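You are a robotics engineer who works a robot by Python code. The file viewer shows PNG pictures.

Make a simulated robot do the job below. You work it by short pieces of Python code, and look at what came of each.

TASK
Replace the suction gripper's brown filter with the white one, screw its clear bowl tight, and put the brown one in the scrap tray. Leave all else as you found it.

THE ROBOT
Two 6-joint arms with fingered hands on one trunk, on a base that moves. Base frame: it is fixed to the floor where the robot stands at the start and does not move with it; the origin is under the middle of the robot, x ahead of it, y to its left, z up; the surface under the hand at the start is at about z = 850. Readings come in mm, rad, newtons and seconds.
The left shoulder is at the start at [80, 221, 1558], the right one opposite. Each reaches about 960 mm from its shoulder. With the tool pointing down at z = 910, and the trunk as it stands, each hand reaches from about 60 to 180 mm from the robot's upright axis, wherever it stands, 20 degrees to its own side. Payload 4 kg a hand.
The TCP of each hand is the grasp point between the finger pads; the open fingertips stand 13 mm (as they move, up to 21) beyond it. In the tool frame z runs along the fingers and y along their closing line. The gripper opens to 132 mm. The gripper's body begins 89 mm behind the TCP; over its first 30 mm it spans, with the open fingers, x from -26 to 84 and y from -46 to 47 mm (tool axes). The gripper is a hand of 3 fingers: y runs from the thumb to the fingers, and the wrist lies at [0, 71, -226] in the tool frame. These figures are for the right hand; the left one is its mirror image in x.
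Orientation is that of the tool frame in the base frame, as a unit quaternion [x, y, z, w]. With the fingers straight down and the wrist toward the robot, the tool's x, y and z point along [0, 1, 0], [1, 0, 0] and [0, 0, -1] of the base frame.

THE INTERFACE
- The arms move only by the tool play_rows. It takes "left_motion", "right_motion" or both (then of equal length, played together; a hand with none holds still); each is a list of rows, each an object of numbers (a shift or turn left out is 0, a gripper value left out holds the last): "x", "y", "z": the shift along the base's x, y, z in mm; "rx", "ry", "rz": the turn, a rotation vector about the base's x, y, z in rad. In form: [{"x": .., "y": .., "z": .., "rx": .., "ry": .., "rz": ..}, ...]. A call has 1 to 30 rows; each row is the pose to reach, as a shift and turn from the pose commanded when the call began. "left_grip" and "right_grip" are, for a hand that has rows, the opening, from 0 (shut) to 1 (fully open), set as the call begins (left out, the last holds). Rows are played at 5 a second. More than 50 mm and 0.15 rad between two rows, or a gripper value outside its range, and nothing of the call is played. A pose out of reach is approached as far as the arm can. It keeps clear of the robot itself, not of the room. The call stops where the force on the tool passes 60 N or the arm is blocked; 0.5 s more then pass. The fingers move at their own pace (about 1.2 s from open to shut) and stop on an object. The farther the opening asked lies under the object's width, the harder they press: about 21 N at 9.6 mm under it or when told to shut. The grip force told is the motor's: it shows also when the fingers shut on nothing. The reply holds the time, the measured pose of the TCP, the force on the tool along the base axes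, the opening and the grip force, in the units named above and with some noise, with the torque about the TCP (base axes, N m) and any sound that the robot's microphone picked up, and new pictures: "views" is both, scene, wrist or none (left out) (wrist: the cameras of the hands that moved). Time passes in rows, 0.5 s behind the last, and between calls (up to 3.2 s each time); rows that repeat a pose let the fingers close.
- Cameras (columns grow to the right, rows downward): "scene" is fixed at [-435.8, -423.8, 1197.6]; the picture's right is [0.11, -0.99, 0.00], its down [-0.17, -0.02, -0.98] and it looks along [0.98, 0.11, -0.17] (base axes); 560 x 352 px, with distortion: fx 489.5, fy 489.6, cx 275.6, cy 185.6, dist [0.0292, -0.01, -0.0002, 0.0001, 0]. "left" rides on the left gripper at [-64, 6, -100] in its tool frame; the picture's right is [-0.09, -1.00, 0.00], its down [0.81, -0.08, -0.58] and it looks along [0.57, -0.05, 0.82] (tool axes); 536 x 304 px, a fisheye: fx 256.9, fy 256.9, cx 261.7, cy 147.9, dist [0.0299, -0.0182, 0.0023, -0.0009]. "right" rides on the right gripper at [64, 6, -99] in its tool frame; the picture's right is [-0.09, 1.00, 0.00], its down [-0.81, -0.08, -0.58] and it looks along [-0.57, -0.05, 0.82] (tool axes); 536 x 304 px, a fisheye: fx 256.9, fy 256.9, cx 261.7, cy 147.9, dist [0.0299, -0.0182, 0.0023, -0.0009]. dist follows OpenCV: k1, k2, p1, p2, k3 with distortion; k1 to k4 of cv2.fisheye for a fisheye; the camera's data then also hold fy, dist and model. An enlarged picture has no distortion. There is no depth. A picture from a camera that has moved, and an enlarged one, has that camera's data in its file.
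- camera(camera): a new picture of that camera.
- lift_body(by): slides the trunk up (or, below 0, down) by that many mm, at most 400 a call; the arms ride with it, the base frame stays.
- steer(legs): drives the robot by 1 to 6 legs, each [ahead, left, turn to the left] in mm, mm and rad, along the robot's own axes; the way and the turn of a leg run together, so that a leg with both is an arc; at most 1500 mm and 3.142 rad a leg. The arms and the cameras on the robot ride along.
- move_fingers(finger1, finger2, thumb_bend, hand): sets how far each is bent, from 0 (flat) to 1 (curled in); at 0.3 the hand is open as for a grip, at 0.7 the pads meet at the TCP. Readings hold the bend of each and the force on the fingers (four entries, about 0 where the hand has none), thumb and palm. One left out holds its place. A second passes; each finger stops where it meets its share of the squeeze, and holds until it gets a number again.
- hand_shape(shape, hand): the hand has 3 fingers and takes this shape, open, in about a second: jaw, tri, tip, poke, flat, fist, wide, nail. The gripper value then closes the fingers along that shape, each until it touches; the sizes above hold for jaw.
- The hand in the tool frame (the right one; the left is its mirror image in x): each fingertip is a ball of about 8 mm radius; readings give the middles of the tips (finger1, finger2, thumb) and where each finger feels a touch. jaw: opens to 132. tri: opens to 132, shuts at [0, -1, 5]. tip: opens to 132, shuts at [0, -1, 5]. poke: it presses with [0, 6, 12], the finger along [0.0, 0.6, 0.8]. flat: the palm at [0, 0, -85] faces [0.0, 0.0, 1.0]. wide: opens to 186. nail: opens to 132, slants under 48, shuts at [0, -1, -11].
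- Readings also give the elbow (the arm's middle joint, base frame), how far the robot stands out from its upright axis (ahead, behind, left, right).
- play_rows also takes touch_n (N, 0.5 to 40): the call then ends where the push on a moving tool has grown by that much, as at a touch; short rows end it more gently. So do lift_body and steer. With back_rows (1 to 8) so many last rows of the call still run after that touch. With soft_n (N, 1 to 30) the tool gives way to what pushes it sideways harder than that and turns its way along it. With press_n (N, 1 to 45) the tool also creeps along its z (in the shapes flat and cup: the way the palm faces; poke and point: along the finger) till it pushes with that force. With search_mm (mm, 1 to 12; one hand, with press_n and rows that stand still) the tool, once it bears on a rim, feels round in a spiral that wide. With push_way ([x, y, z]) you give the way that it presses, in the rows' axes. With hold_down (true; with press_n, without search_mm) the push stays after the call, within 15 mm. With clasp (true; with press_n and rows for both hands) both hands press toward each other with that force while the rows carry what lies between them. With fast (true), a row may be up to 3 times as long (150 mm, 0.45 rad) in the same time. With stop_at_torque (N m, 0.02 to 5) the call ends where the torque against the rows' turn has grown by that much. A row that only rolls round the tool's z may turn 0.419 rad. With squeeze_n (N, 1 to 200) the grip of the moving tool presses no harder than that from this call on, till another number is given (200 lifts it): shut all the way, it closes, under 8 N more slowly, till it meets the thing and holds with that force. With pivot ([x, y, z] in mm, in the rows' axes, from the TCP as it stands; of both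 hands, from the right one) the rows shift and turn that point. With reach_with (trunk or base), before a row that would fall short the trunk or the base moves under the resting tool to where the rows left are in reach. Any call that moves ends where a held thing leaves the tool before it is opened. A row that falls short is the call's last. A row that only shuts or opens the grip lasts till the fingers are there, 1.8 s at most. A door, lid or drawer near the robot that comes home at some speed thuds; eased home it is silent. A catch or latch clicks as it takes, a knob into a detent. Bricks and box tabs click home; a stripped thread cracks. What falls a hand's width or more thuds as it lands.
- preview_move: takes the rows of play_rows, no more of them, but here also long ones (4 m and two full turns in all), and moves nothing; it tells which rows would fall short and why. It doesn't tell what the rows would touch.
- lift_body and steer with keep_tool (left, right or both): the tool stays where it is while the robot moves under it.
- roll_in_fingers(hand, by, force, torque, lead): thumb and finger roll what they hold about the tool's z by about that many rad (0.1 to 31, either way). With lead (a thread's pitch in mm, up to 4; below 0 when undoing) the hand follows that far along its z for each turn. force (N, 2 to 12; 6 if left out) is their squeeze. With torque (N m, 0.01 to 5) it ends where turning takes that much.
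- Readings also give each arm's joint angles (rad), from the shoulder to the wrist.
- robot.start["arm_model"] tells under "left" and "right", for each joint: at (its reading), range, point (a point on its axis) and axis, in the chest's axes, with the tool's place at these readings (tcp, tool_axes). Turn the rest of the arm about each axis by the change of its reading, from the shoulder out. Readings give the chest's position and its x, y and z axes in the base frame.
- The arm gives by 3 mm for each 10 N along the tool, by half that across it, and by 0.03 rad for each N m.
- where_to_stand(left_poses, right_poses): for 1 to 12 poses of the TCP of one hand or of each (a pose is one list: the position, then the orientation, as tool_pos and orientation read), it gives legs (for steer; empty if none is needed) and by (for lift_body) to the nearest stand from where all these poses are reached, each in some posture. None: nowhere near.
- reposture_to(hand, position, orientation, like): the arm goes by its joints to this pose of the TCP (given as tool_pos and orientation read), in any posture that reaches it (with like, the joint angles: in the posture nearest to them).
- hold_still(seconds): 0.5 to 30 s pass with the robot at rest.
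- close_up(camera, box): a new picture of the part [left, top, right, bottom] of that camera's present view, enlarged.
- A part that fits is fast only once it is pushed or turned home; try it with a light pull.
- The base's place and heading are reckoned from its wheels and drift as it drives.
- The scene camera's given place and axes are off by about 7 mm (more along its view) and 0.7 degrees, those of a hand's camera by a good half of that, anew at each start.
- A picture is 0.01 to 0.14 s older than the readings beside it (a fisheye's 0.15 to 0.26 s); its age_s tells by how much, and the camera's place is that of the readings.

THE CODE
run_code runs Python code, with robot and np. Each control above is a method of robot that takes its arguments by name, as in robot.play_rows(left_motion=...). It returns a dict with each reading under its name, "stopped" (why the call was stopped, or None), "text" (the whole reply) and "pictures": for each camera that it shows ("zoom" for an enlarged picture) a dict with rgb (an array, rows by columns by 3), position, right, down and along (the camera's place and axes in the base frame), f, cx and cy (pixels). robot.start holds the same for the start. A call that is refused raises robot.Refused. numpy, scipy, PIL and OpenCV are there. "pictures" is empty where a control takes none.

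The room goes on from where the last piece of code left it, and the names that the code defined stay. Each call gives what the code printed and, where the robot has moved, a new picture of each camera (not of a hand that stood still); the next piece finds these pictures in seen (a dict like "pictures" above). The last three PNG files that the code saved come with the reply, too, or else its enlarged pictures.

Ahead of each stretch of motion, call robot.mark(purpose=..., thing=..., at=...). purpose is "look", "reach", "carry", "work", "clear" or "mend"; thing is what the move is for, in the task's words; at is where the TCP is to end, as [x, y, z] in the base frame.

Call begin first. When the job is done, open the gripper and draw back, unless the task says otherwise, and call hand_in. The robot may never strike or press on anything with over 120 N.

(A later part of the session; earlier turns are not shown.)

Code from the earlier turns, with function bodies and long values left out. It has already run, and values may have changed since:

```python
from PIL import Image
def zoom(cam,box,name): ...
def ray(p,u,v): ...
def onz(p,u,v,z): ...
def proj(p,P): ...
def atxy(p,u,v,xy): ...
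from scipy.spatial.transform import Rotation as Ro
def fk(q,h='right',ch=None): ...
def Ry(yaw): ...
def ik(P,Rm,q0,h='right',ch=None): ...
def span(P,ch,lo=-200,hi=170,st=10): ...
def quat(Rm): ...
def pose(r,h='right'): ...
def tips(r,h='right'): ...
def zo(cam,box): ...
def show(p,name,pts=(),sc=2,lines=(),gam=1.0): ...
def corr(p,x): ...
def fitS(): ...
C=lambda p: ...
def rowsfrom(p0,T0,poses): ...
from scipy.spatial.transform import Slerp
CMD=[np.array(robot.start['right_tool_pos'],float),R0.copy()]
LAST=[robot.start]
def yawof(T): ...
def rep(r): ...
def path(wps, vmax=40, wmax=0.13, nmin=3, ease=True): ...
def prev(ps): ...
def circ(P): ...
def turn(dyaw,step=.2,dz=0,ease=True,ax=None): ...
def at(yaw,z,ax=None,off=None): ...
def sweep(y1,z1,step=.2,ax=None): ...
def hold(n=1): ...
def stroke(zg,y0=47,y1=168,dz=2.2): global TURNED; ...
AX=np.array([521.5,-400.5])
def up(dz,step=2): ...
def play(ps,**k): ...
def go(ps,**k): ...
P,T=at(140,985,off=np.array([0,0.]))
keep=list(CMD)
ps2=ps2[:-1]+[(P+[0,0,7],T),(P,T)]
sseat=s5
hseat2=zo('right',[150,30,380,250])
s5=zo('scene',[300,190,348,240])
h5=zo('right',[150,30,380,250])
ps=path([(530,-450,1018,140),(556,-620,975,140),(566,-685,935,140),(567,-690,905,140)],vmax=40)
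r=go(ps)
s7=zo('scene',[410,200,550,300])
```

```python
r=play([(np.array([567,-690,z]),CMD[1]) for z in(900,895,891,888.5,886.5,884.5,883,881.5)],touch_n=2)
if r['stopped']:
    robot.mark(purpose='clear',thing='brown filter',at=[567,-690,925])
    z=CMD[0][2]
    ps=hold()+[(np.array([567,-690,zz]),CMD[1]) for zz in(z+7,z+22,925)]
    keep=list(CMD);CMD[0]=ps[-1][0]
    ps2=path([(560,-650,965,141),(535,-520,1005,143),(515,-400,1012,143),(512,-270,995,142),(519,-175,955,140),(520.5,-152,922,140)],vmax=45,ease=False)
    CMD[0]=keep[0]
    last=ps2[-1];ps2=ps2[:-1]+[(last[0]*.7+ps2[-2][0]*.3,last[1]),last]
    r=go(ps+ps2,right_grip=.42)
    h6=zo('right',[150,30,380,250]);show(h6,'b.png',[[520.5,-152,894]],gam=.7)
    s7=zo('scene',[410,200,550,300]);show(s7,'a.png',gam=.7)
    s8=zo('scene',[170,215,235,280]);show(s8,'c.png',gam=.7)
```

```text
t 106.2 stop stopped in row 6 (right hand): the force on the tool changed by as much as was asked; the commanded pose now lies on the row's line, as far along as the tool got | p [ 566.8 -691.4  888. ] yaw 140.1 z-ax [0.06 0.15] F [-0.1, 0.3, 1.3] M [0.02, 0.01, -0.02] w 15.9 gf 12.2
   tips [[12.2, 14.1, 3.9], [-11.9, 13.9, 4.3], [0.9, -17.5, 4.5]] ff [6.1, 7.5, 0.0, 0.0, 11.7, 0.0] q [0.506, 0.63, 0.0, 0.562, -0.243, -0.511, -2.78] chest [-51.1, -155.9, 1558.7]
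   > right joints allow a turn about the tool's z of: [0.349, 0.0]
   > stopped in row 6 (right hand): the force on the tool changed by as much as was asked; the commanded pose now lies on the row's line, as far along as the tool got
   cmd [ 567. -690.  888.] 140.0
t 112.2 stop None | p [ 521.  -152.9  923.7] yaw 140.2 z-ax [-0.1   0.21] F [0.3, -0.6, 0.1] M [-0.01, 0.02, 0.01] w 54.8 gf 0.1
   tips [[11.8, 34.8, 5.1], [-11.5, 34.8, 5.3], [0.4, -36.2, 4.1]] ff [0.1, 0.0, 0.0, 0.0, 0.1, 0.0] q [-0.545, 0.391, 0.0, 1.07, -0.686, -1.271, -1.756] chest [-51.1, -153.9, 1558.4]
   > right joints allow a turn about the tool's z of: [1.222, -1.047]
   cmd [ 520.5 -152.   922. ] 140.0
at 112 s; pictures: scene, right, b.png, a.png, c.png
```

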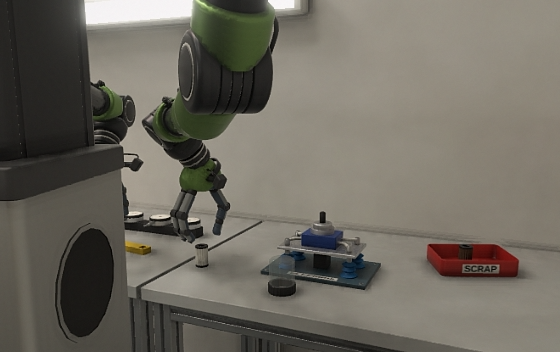

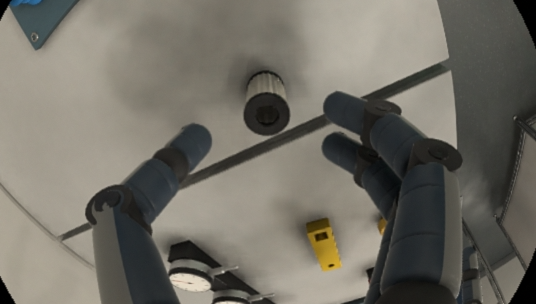

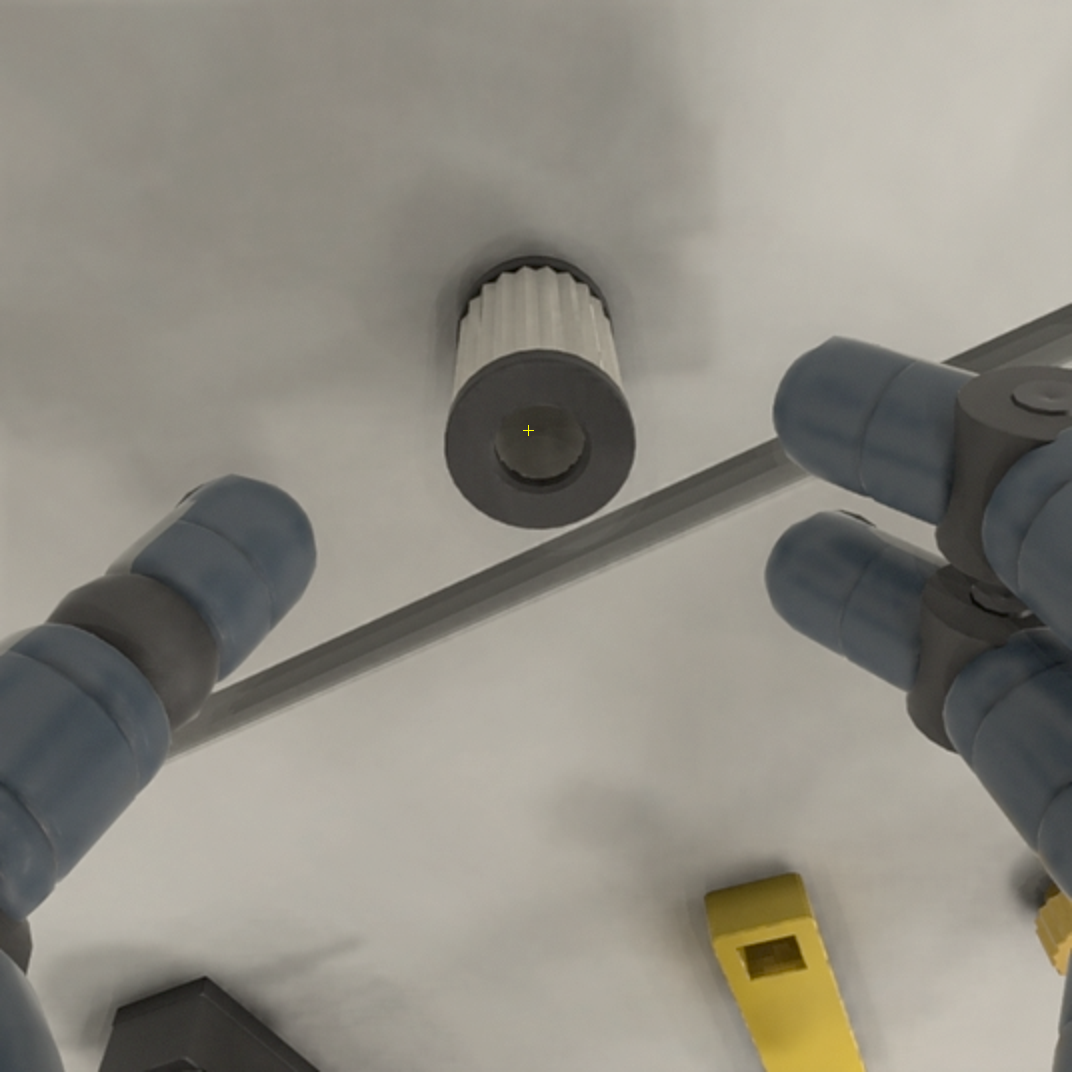

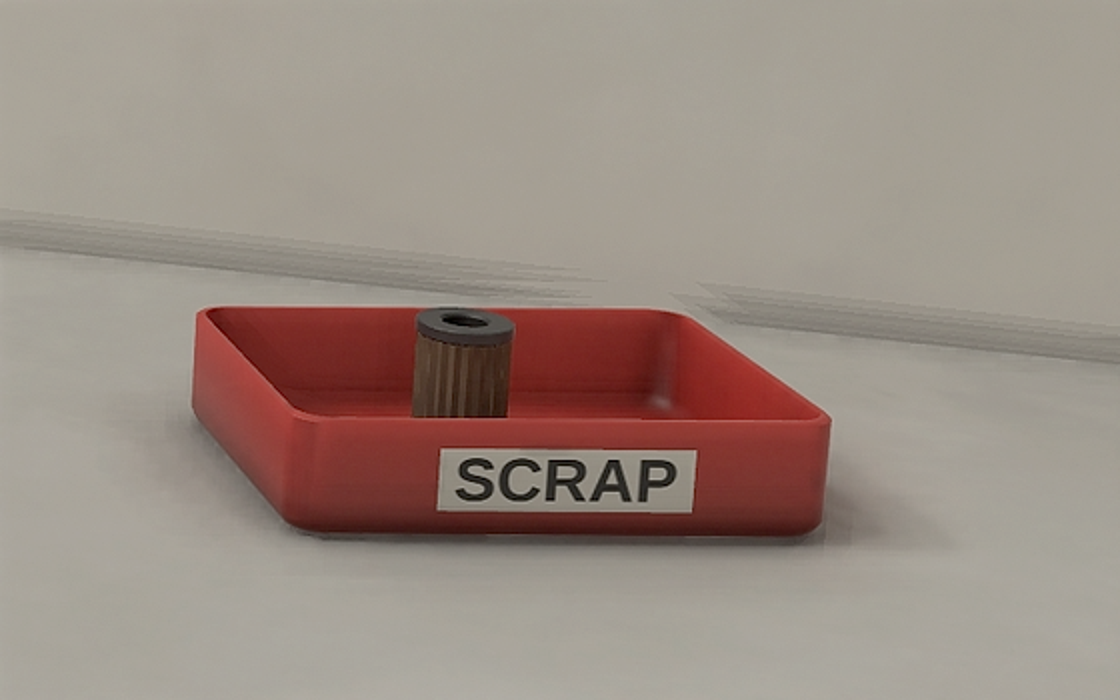

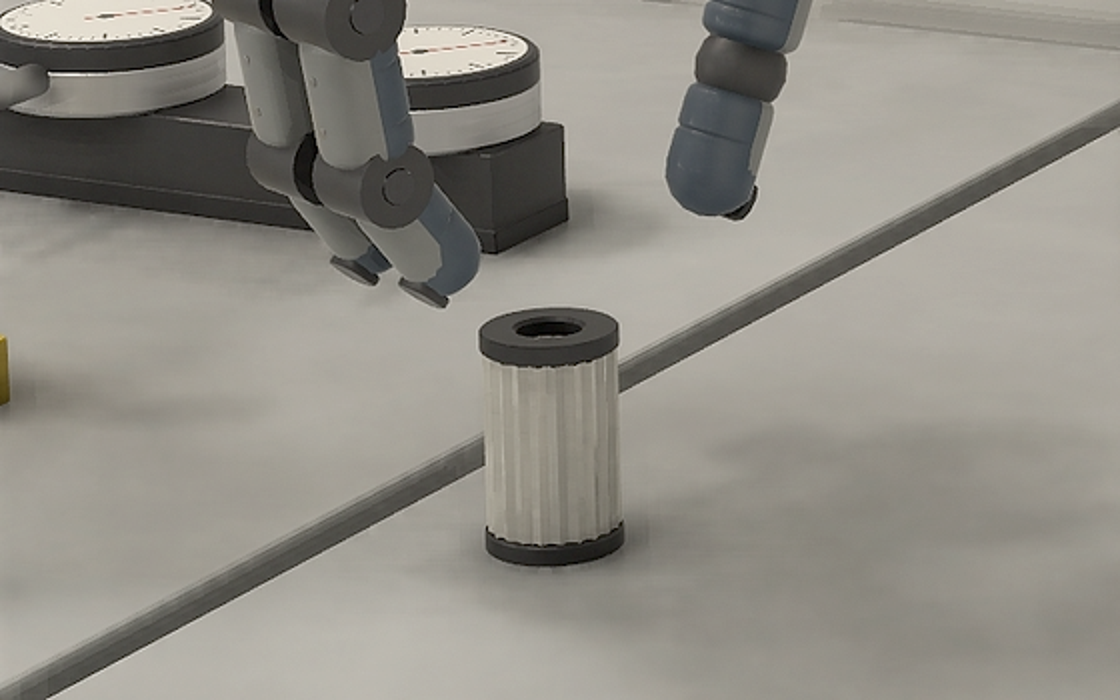

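```python
def toolcam(p,r):
    P,T=pose(r);q=dict(p)
    for k in('right','down','along'): q[k]=T.T@np.array(p[k])
    q['position']=T.T@(np.array(p['position'])-P);return q
rr=robot.close_up(camera='right',box=[150,30,380,250])
pz=rr['pictures']['zoom']
TC=toolcam(pz,rr if 'right_tool_pos' in rr else LAST[0]);print(TC['position'],TC['along'],TC['right'],TC['f'],TC['cx'],TC['cy'])
TC['position']=np.array([64,6,-99.])
def intool(u,v,z): return onz(TC,u/2,v/2,z)
def cfit(pts,z):
    P=np.array([intool(u,v,z)[:2] for u,v in pts]);A=np.c_[2*P,np.ones(len(P))];s=np.linalg.lstsq(A,(P**2).sum(1),rcond=None)[0];return s[:2],np.sqrt(s[2]+s[:2]@s[:2])
cb=cfit([(419,586),(659,588),(540,488),(540,684)],-9);cw=cfit([(445,440),(635,440),(540,356),(540,528)],28)
print(cb,cw)
d=cw[0]-cb[0]-np.array([0,1.5]);print(d)
Wp=CMD[0]+CMD[1]@np.r_[d,0];Wp[2]=885;print(Wp)
robot.mark(purpose='reach',thing='white filter',at=list(Wp))
r=go([(np.r_[Wp[:2],z],CMD[1]) for z in(916,904,892,885)],right_grip=.34)
h7=zo('right',[150,30,380,250]);show(h7,'b.png',gam=.7)
s8=zo('scene',[170,215,235,280]);show(s8,'c.png',gam=.7)
```

```text
[ 65.25   5.55 -99.19] [-0.57 -0.05  0.82] [-0.09  1.   -0.  ] 520.3 258.9 288.7
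(array([-1.15,  2.22]), np.float64(12.829674838141042)) (array([-3.34,  2.81]), np.float64(13.1043868790172))
[-2.18 -0.91]
[ 522.6  -150.92  885.  ]
t 113.4 stop None | p [ 522.  -152.5  886. ] yaw 140.2 z-ax [-0.2   0.16] F [0.6, -1.0, -0.4] M [-0.01, 0.0, -0.01] w 44.4 gf 0.0
   tips [[12.4, 31.1, 4.9], [-11.4, 29.6, 4.4], [-0.3, -30.7, 4.5]] ff [0.1, 0.0, 0.0, 0.1, 0.0, 0.0] q [-0.546, 0.438, 0.0, 0.885, -0.717, -1.168, -1.662] chest [-51.0, -153.9, 1558.4]
   > right joints allow a turn about the tool's z of: [0.698, -1.047]
   cmd [ 522.6  -150.92  885.  ] 140.0
at 113 s; pictures: scene, right, b.png, c.png
```

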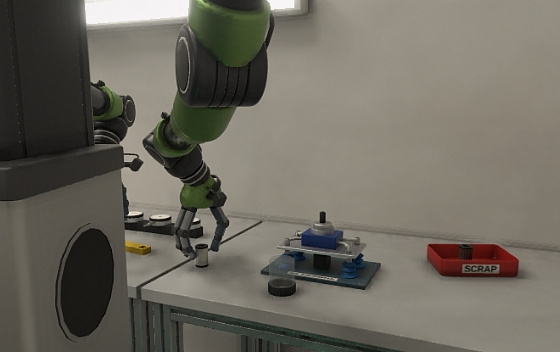

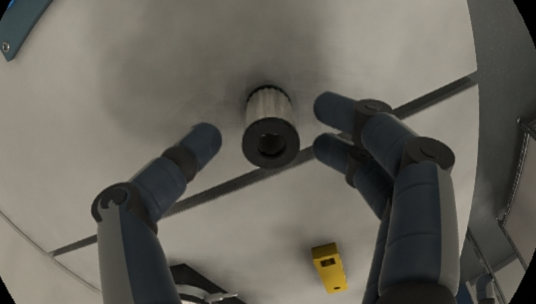

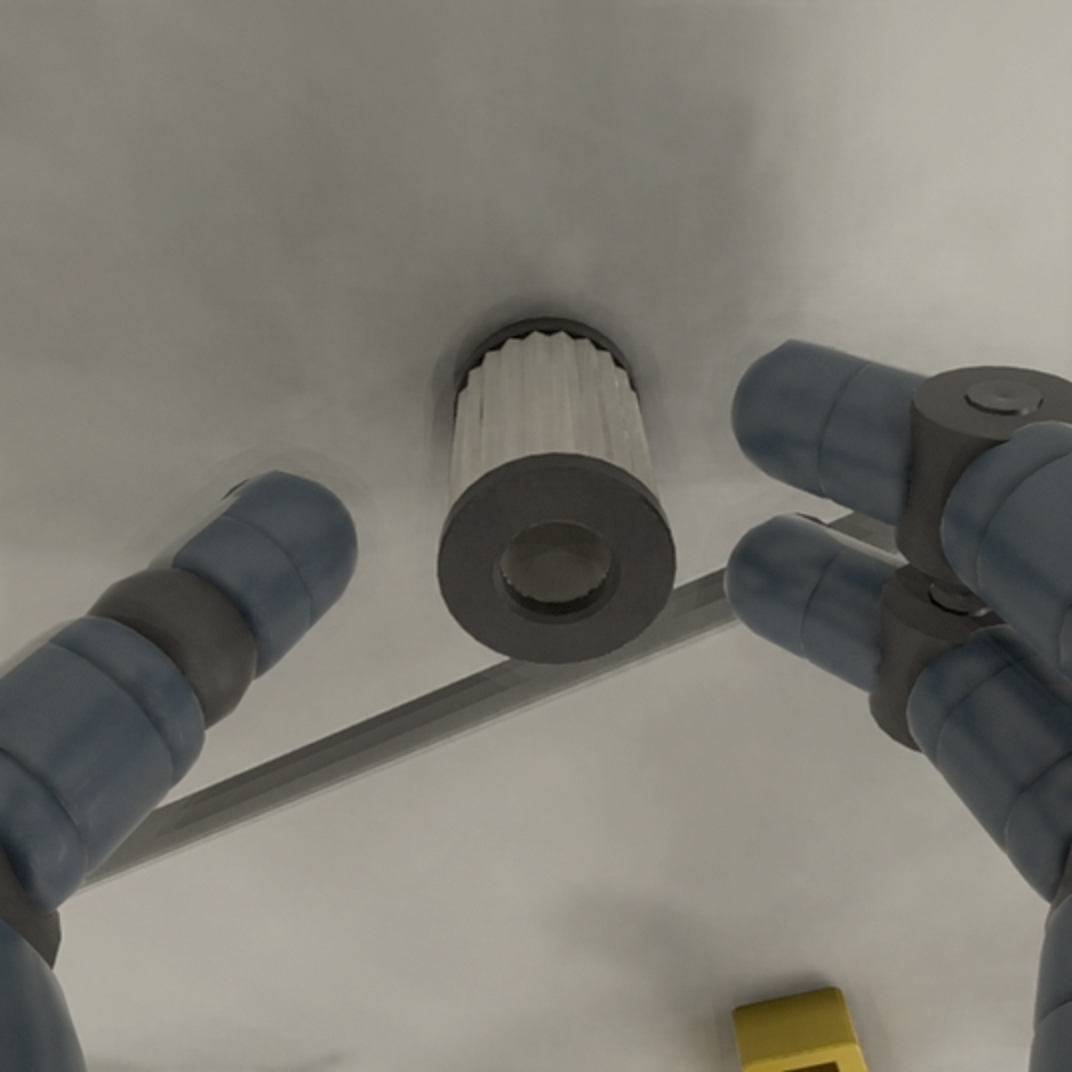

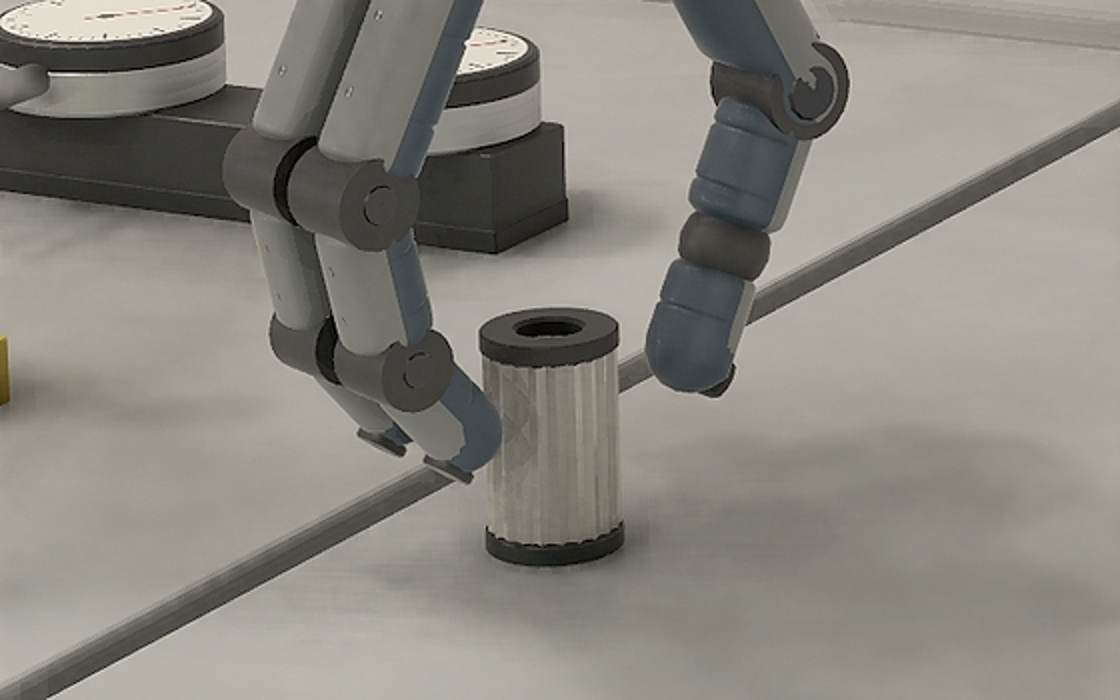

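```python
pts=[(438,564),(676,566),(557,461),(557,664)]
for z in(-9,-8,-7,-6): print(z,cfit(pts,z))
cw=cfit(pts,-7.5);d=cw[0]-cb[0]-np.array([0,1.7]);print(d)
P=CMD[0]+CMD[1]@np.r_[d,1.5]
r=play([(P,CMD[1])])
r=play(hold(),right_grip=0,squeeze_n=15)
h7=zo('right',[150,30,380,250]);show(h7,'b.png',gam=.7)
s8=zo('scene',[170,215,235,280]);show(s8,'c.png',gam=.7)
```

```text
-9 (array([1.66, 4.34]), np.float64(12.705687827689845))
-8 (array([0.96, 4.33]), np.float64(12.846862136886404))
-7 (array([0.27, 4.31]), np.float64(12.988036446082958))
-6 (array([-0.42,  4.29]), np.float64(13.129210755279791))
[1.77 0.4 ]
t 114.0 stop None | p [ 520.6 -152.5  885.1] yaw 140.2 z-ax [-0.1   0.21] F [0.2, -0.3, 0.2] M [0.01, -0.01, -0.01] w 44.4 gf 0.1
   tips [[12.4, 31.1, 4.9], [-11.4, 29.6, 4.4], [-0.3, -30.7, 4.5]] ff [0.0, 0.0, 0.0, 0.0, 0.0, 0.0] q [-0.546, 0.435, 0.0, 0.887, -0.719, -1.164, -1.658] chest [-51.1, -153.9, 1558.4]
   > right joints allow a turn about the tool's z of: [0.698, -1.047]
   cmd [ 521.16 -152.02  883.5 ] 140.0
t 115.6 stop None | p [ 520.5 -152.4  885.3] yaw 140.2 z-ax [-0.1   0.21] F [-0.4, 0.1, 0.2] M [-0.03, -0.04, 0.02] w 17.6 gf 7.0
   tips [[12.5, 13.9, 6.1], [-13.0, 18.1, 5.2], [0.6, -20.0, 3.4]] ff [1.3, 0.7, 0.0, 0.0, 2.0, 0.0] q [-0.546, 0.435, 0.0, 0.887, -0.719, -1.164, -1.66] chest [-51.2, -153.9, 1558.4]
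   > right joints allow a turn about the tool's z of: [0.698, -1.047]
   cmd [ 521.16 -152.02  883.5 ] 140.0
at 116 s; pictures: scene, right, b.png, c.png
```

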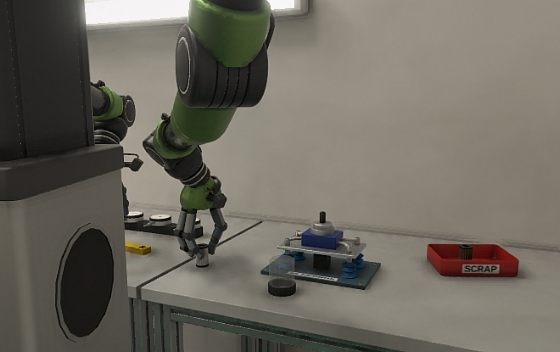

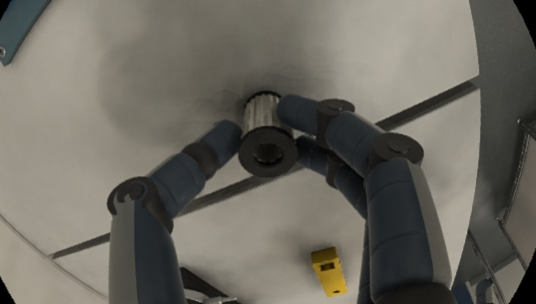

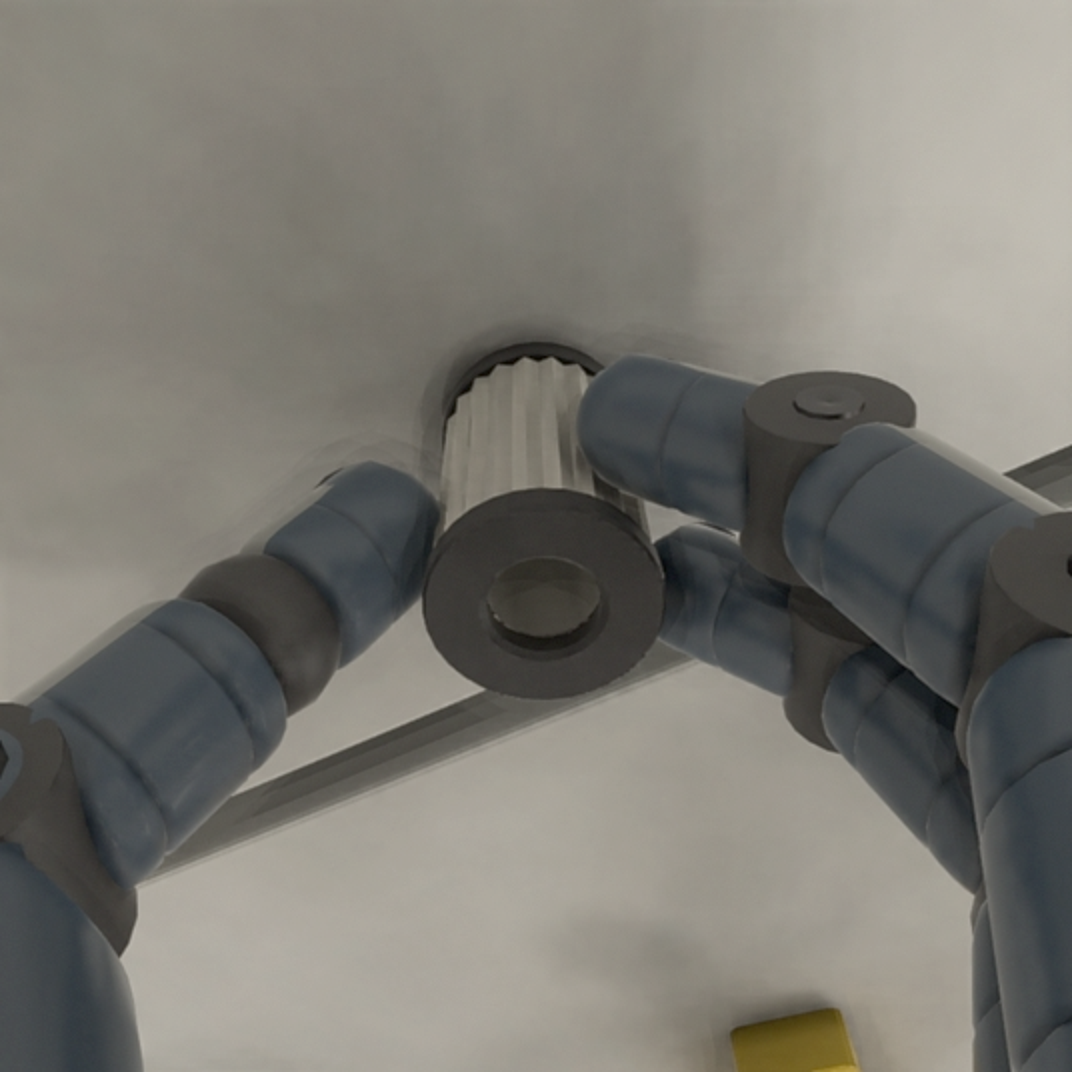

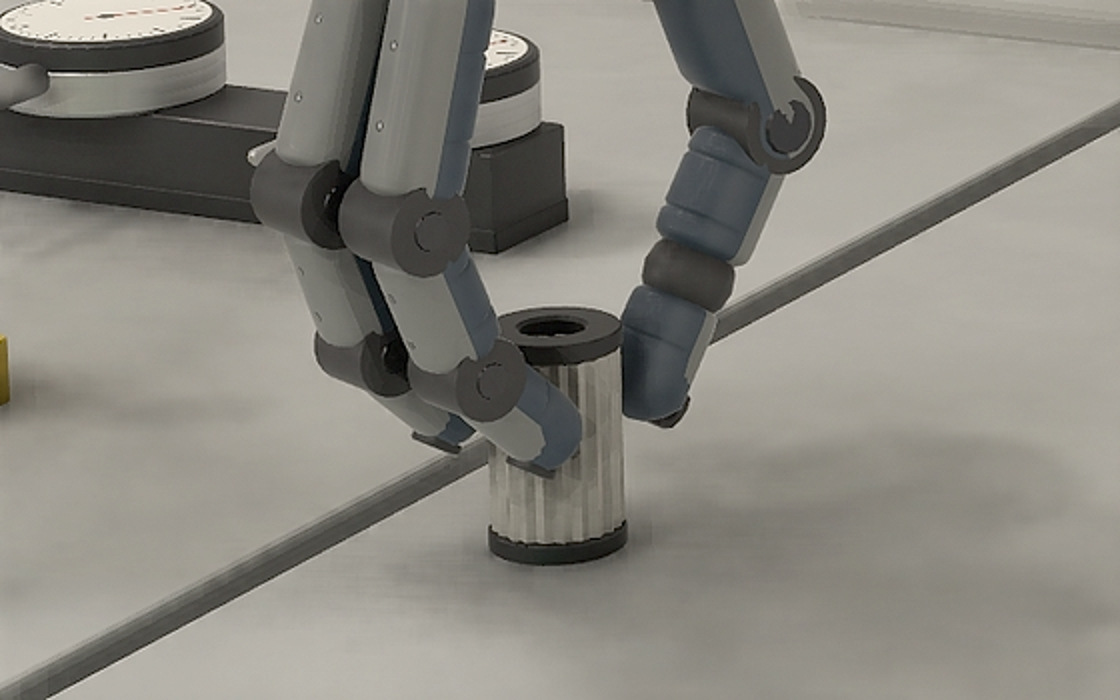

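```python
r=robot.hold_still(seconds=.5);rep(r);print(r.get('right_touch'))
h7=zo('right',[150,30,380,250]);show(h7,'b.png',gam=.7)
s8=zo('scene',[170,215,235,280]);show(s8,'c.png',gam=.7)
```

```text
t 116.1 stop None | p [ 520.6 -152.4  885.2] yaw 140.2 z-ax [-0.1   0.21] F [-0.6, 0.0, 0.2] M [0.01, 0.0, -0.02] w 17.0 gf 10.6
   tips [[11.9, 12.7, 4.3], [-13.0, 18.1, 5.2], [-0.5, -16.9, 4.0]] ff [3.8, 4.8, 0.1, 0.0, 8.7, 0.1] q [-0.546, 0.435, 0.0, 0.887, -0.719, -1.164, -1.658] chest [-51.1, -153.9, 1558.4]
[[7.0, 8.1, 5.5], [-8.2, 12.3, 4.0], [0.3, -10.9, 4.0]]
at 116 s; pictures: scene, b.png, c.png
```

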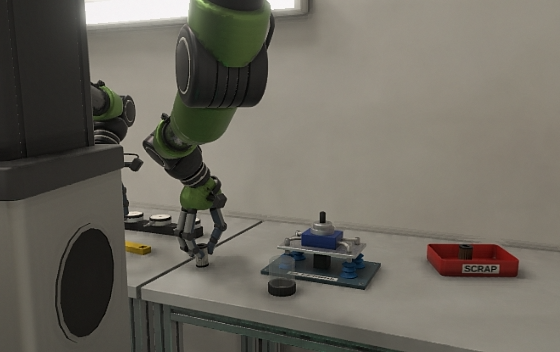

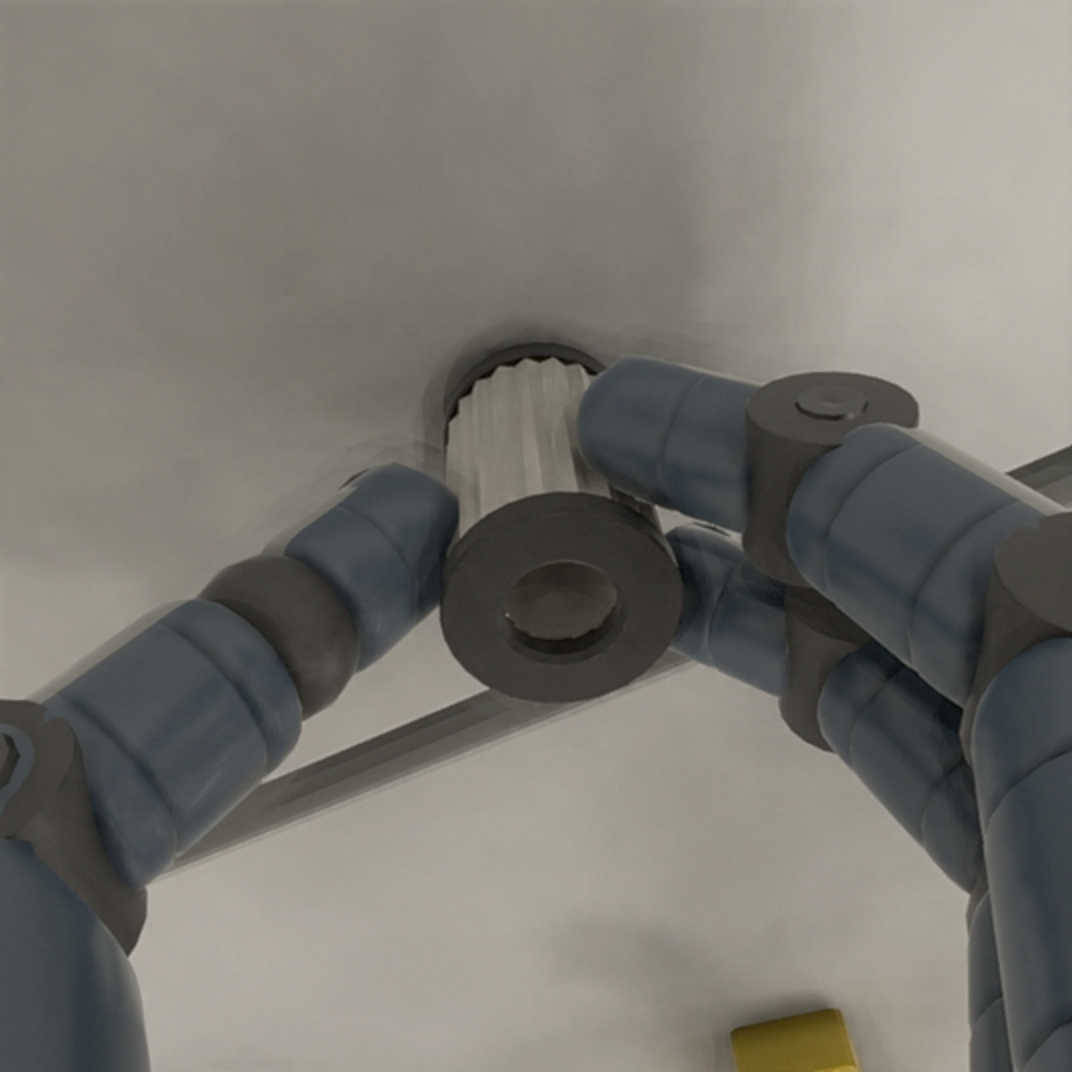

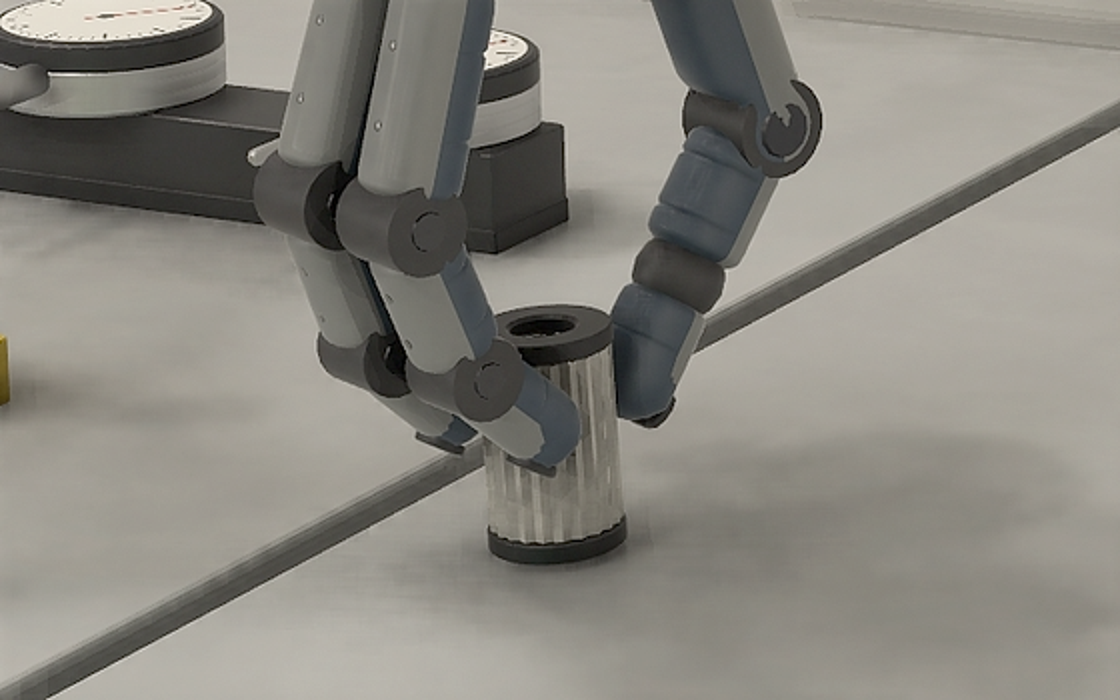

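```python
cw=cfit([(423,598),(665,600),(544,496),(544,699)],-8.5);print(cw)
b=np.r_[cw[0]-cb[0],35.5];print(b)
TW=Ry(np.radians(140))@Ro.from_rotvec([-0.043,0,0]).as_matrix()
SP=np.array([521.5,-400.5])
def wpose(zb): return np.r_[SP,zb]-TW@b,TW
Pe,_=wpose(979)
ps=path([(521,-156,915,140),(521,-230,985,140),(Pe[0],-350,1020,140),(Pe[0],Pe[1],Pe[2],140)],vmax=36)
sl=Slerp([0,1],Ro.from_matrix([CMD[1],TW]));n=len(ps)
ps=[(p,sl(np.clip((i-1)/(n-3),0,1)).as_matrix()) for i,(p,_) in enumerate(ps)]
print(np.array([p for p,_ in ps]))
robot.mark(purpose='carry',thing='white filter',at=list(wpose(950)[0]))
r=go(ps)
h8=zo('right',[150,30,380,250]);show(h8,'b.png',gam=.7)
s9=zo('scene',[300,180,348,230]);show(s9,'c.png',gam=.6)
h9=zo('right',[225,50,310,135]);show(h9,'a.png',gam=.6)
```

```text
(array([-3.18,  2.6 ]), np.float64(13.350852813622794))
[-2.03  0.38 35.5 ]
[[ 521.08 -152.7   895.63]
 [ 521.   -157.29  919.47]
 [ 521.   -176.72  947.92]
 [ 521.   -203.68  969.74]
 [ 521.   -233.86  986.87]
 [ 521.16 -265.63 1000.9 ]
 [ 521.42 -298.49 1012.1 ]
 [ 521.62 -332.5  1018.97]
 [ 521.66 -367.19 1019.46]
 [ 521.66 -391.34 1016.72]
 [ 521.66 -403.28 1014.45]]
t 119.5 stop None | p [ 521.9 -403.3 1015.5] yaw 140.2 z-ax [-1.71  1.48] F [0.4, 0.0, -0.2] M [0.0, 0.0, 0.0] w 17.0 gf 10.8
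   tips [[12.6, 12.2, 4.4], [-13.0, 18.1, 5.2], [-0.5, -16.9, 4.0]] ff [5.0, 5.9, 0.0, 0.0, 10.1, 0.0] q [-0.028, 0.185, 0.0, 1.639, -0.429, -1.319, -2.421] chest [-50.8, -154.8, 1558.1]
   > right joints allow a turn about the tool's z of: [1.222, -0.524]
   cmd [ 521.66 -403.28 1014.45] 140.0
at 120 s; pictures: scene, right, b.png, c.png, a.png
```

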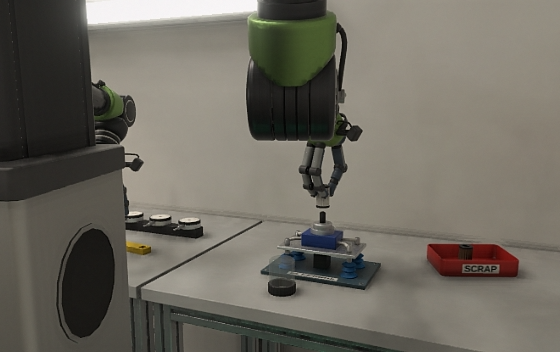

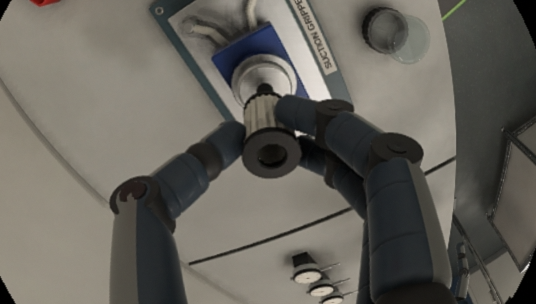

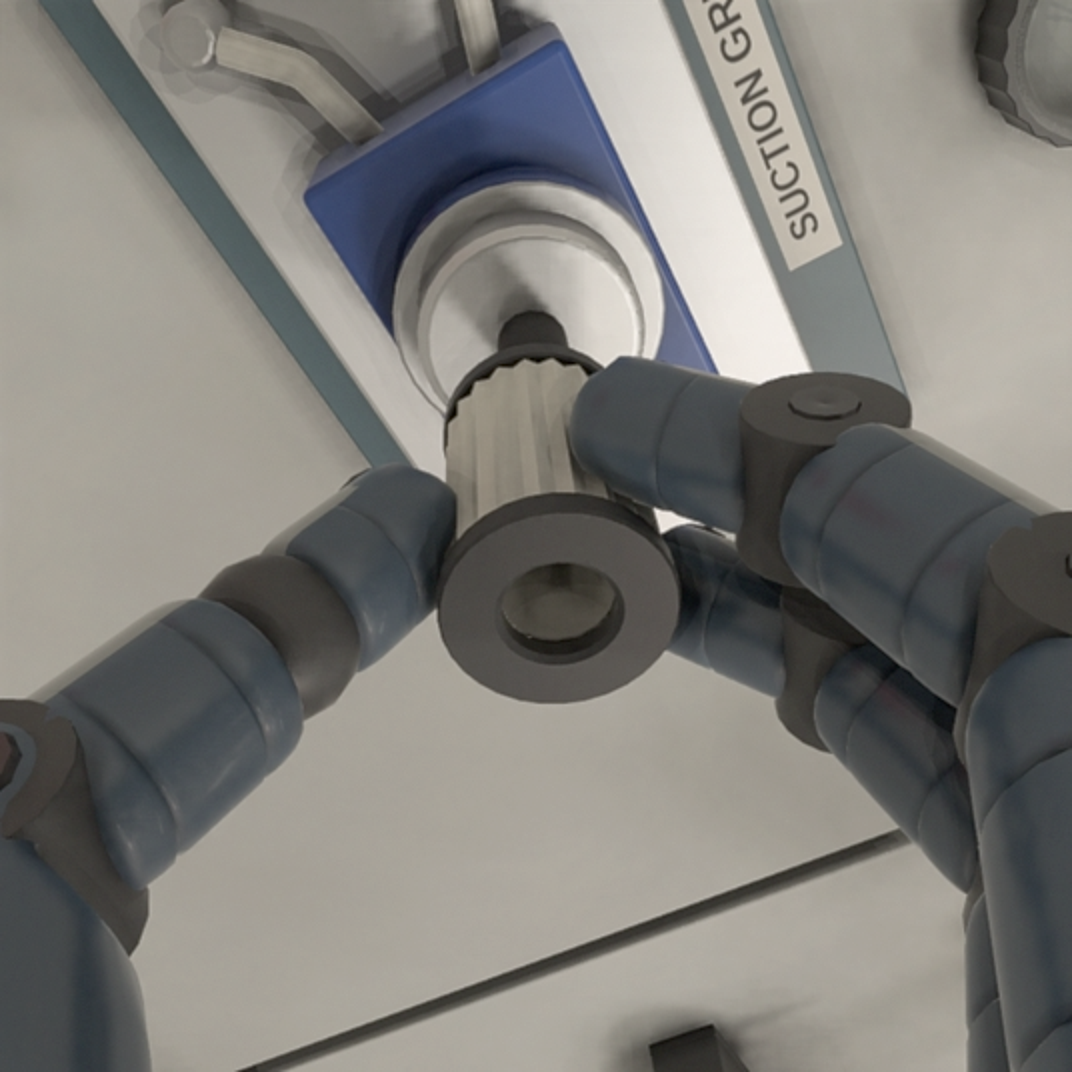

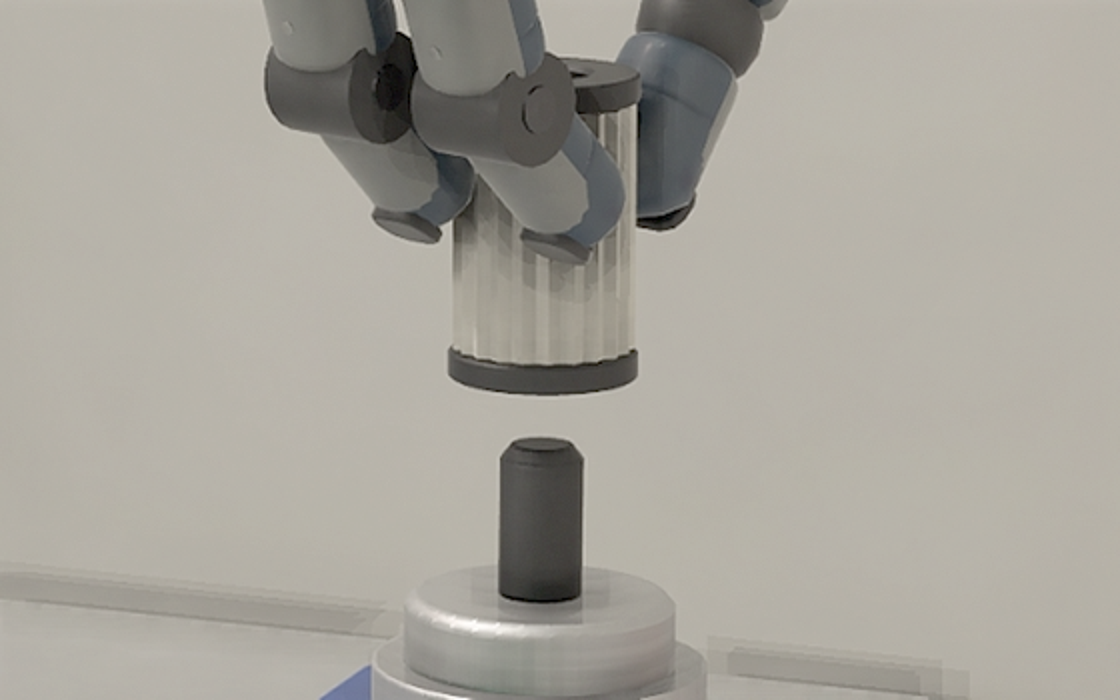

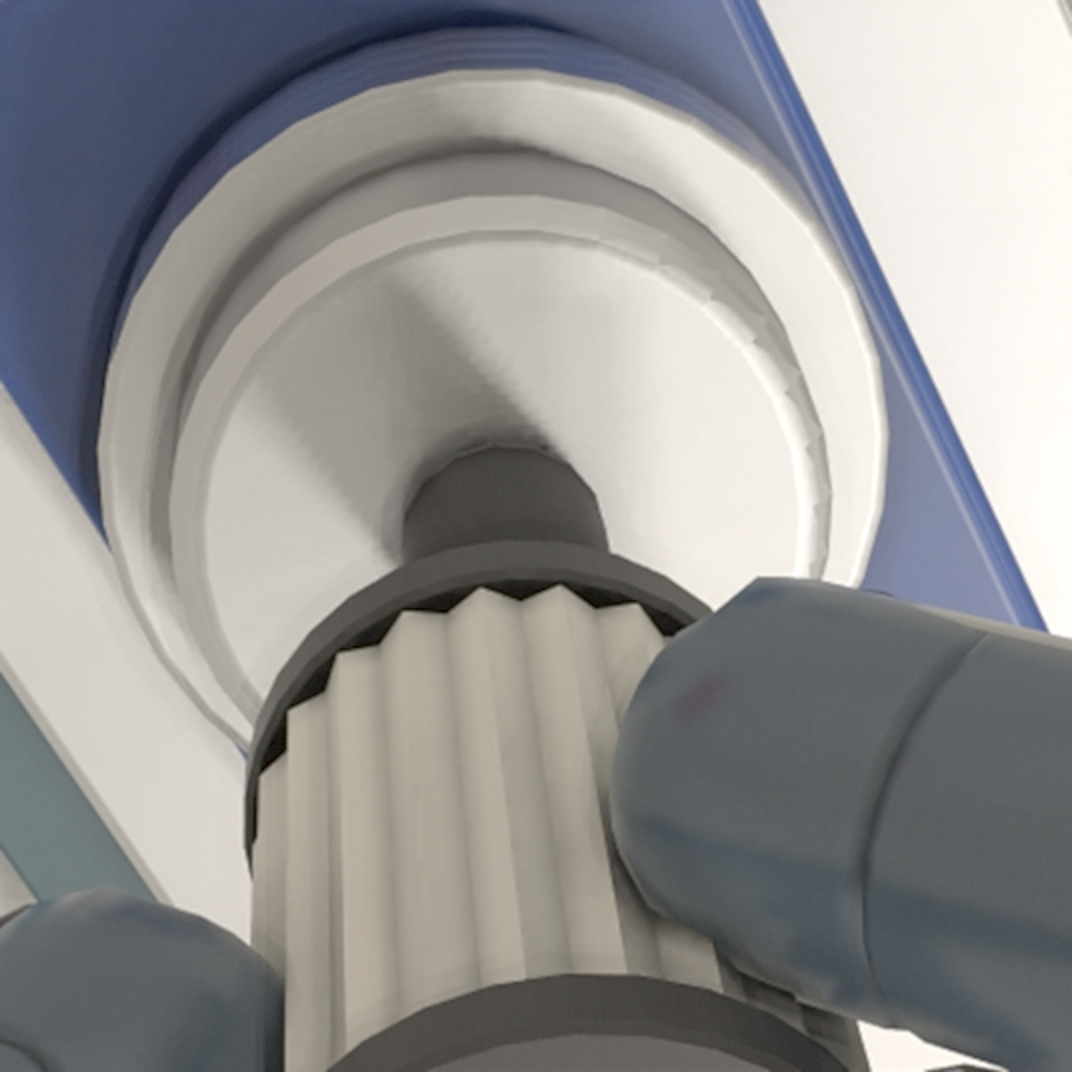

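```python
robot.mark(purpose='work',thing='white filter',at=[CMD[0][0],CMD[0][1],983])
r=play([(np.r_[CMD[0][:2]+[0,.15],z],CMD[1]) for z in(1010,1006,1003,1000,996,992,988.5,986,984,982.5,981,979.5)],touch_n=5)
h8=zo('right',[150,30,380,250]);show(h8,'b.png',gam=.7)
s9=zo('scene',[300,190,348,240]);show(s9,'c.png',gam=.6)
```

```text
t 122.7 stop stopped in row 12 (right hand): the force on the tool changed by as much as was asked; the commanded pose now lies on the row's line, as far along as the tool got | p [ 520.5 -404.1  983.1] yaw 140.2 z-ax [-1.71  1.48] F [-0.2, 0.9, 0.7] M [0.0, 0.01, 0.03] w 18.4 gf 15.2
   tips [[11.2, 10.9, 4.0], [-11.3, 17.0, 3.5], [-0.2, -16.9, 3.7]] ff [7.2, 8.2, 0.1, 0.0, 13.8, 0.0] q [-0.026, 0.175, 0.0, 1.559, -0.44, -1.236, -2.381] chest [-50.7, -154.8, 1558.0]
   > right joints allow a turn about the tool's z of: [1.396, -0.524]
   > stopped in row 12 (right hand): the force on the tool changed by as much as was asked; the commanded pose now lies on the row's line, as far along as the tool got
   cmd [ 521.66 -403.13  983.1 ] 140.0
at 123 s; pictures: scene, right, b.png, c.png
```

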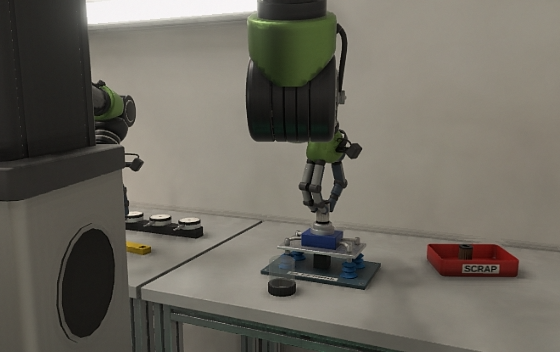

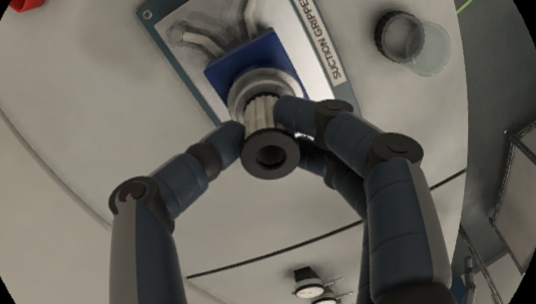

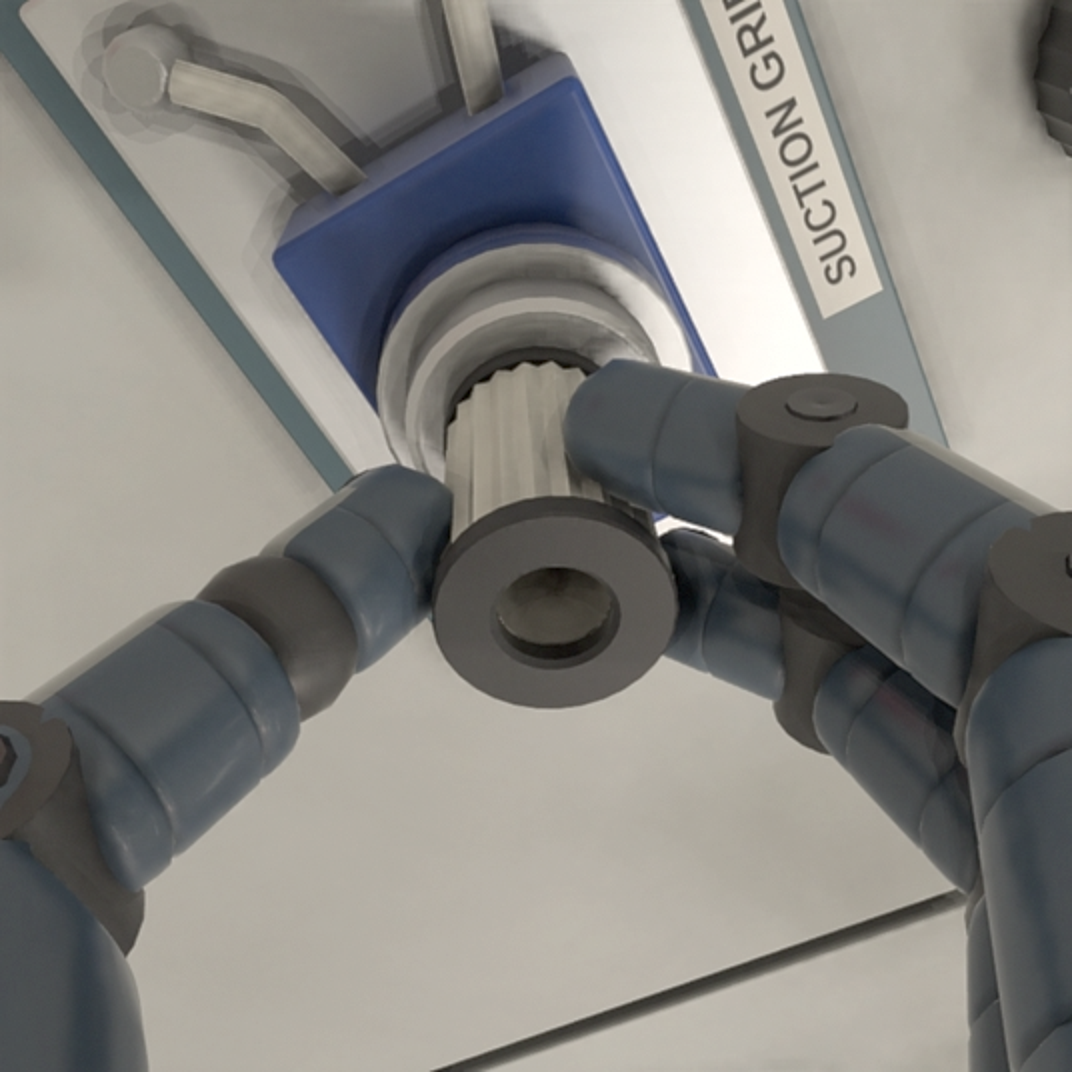

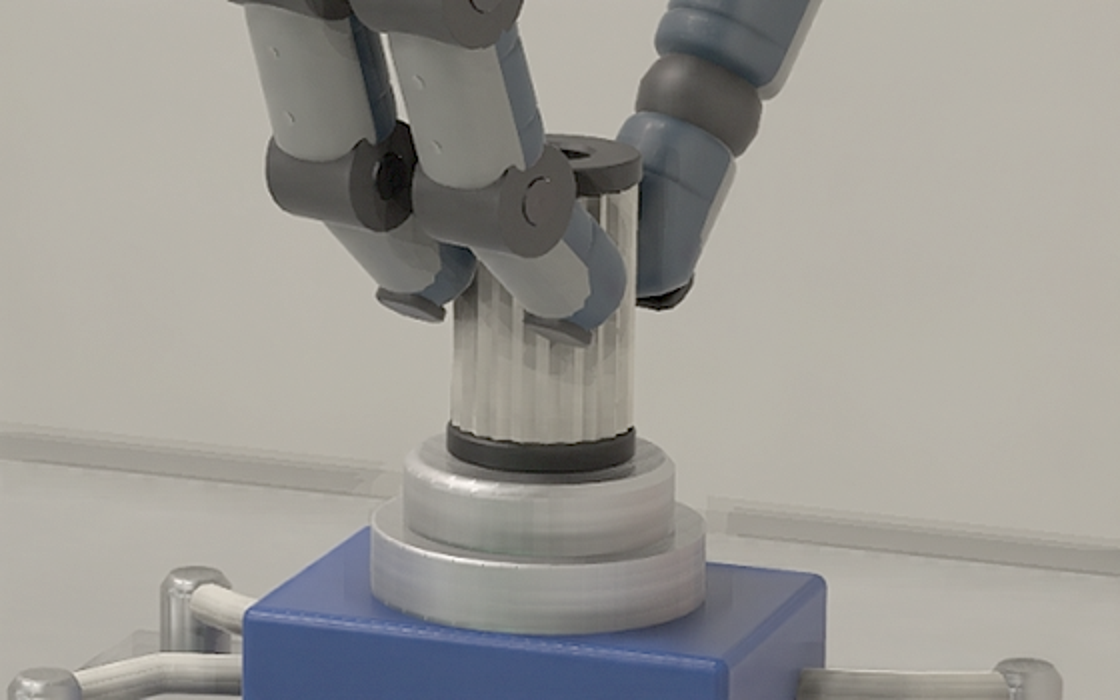

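```python
r=play(hold(4),press_n=9,push_way=[0,0,-1])
s10=zo('scene',[300,190,348,240])
def crop(p): return Image.fromarray((255*(p['rgb'][185:265,200:345]/255.)**.6).astype(np.uint8)).resize((435,240),Image.BICUBIC)
im=Image.new('RGB',(435*3,240))
for i,p in enumerate([sseat,s9,s10]): im.paste(crop(p),(435*i,0))
im.save('a.png')
for p in[sseat,s9,s10]: print(p['rgb'][215:245,266:276].mean((1,2)).round().astype(int))
```

```text
t 123.7 stop None | p [ 520.5 -402.3  982.7] yaw 140.2 z-ax [-1.66  1.38] F [-1.6, -0.7, 8.5] M [0.01, 0.0, -0.04] w 18.4 gf 14.3
   tips [[11.9, 11.8, 3.9], [-11.3, 17.0, 3.5], [-0.2, -16.9, 3.7]] ff [8.2, 8.7, 0.0, 0.1, 13.8, 0.1] q [-0.026, 0.176, 0.0, 1.55, -0.442, -1.229, -2.377] chest [-52.0, -154.0, 1558.5]
   > right joints allow a turn about the tool's z of: [1.396, -0.524]
   cmd [ 521.66 -403.13  983.1 ] 140.0
[ 28  28  27  28  28  27  28  21   4  15  31  22  15  16  15  14  14  14  13  13  14  11   6  29  53  43  39  71 108 109]
[ 98  97  97  96  99 100  62  17  21  25  21  18  17  15  15  14  14  14  14  15   6  11  34  35  35  36  36  71 110 108]
[ 97  97  95  96  94  97  95  57  15  23  25  18  14  14  15  14  14  14  14  13  15   7   8  29  31  29  26  62 103 101]
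at 124 s; pictures: scene, a.png
```

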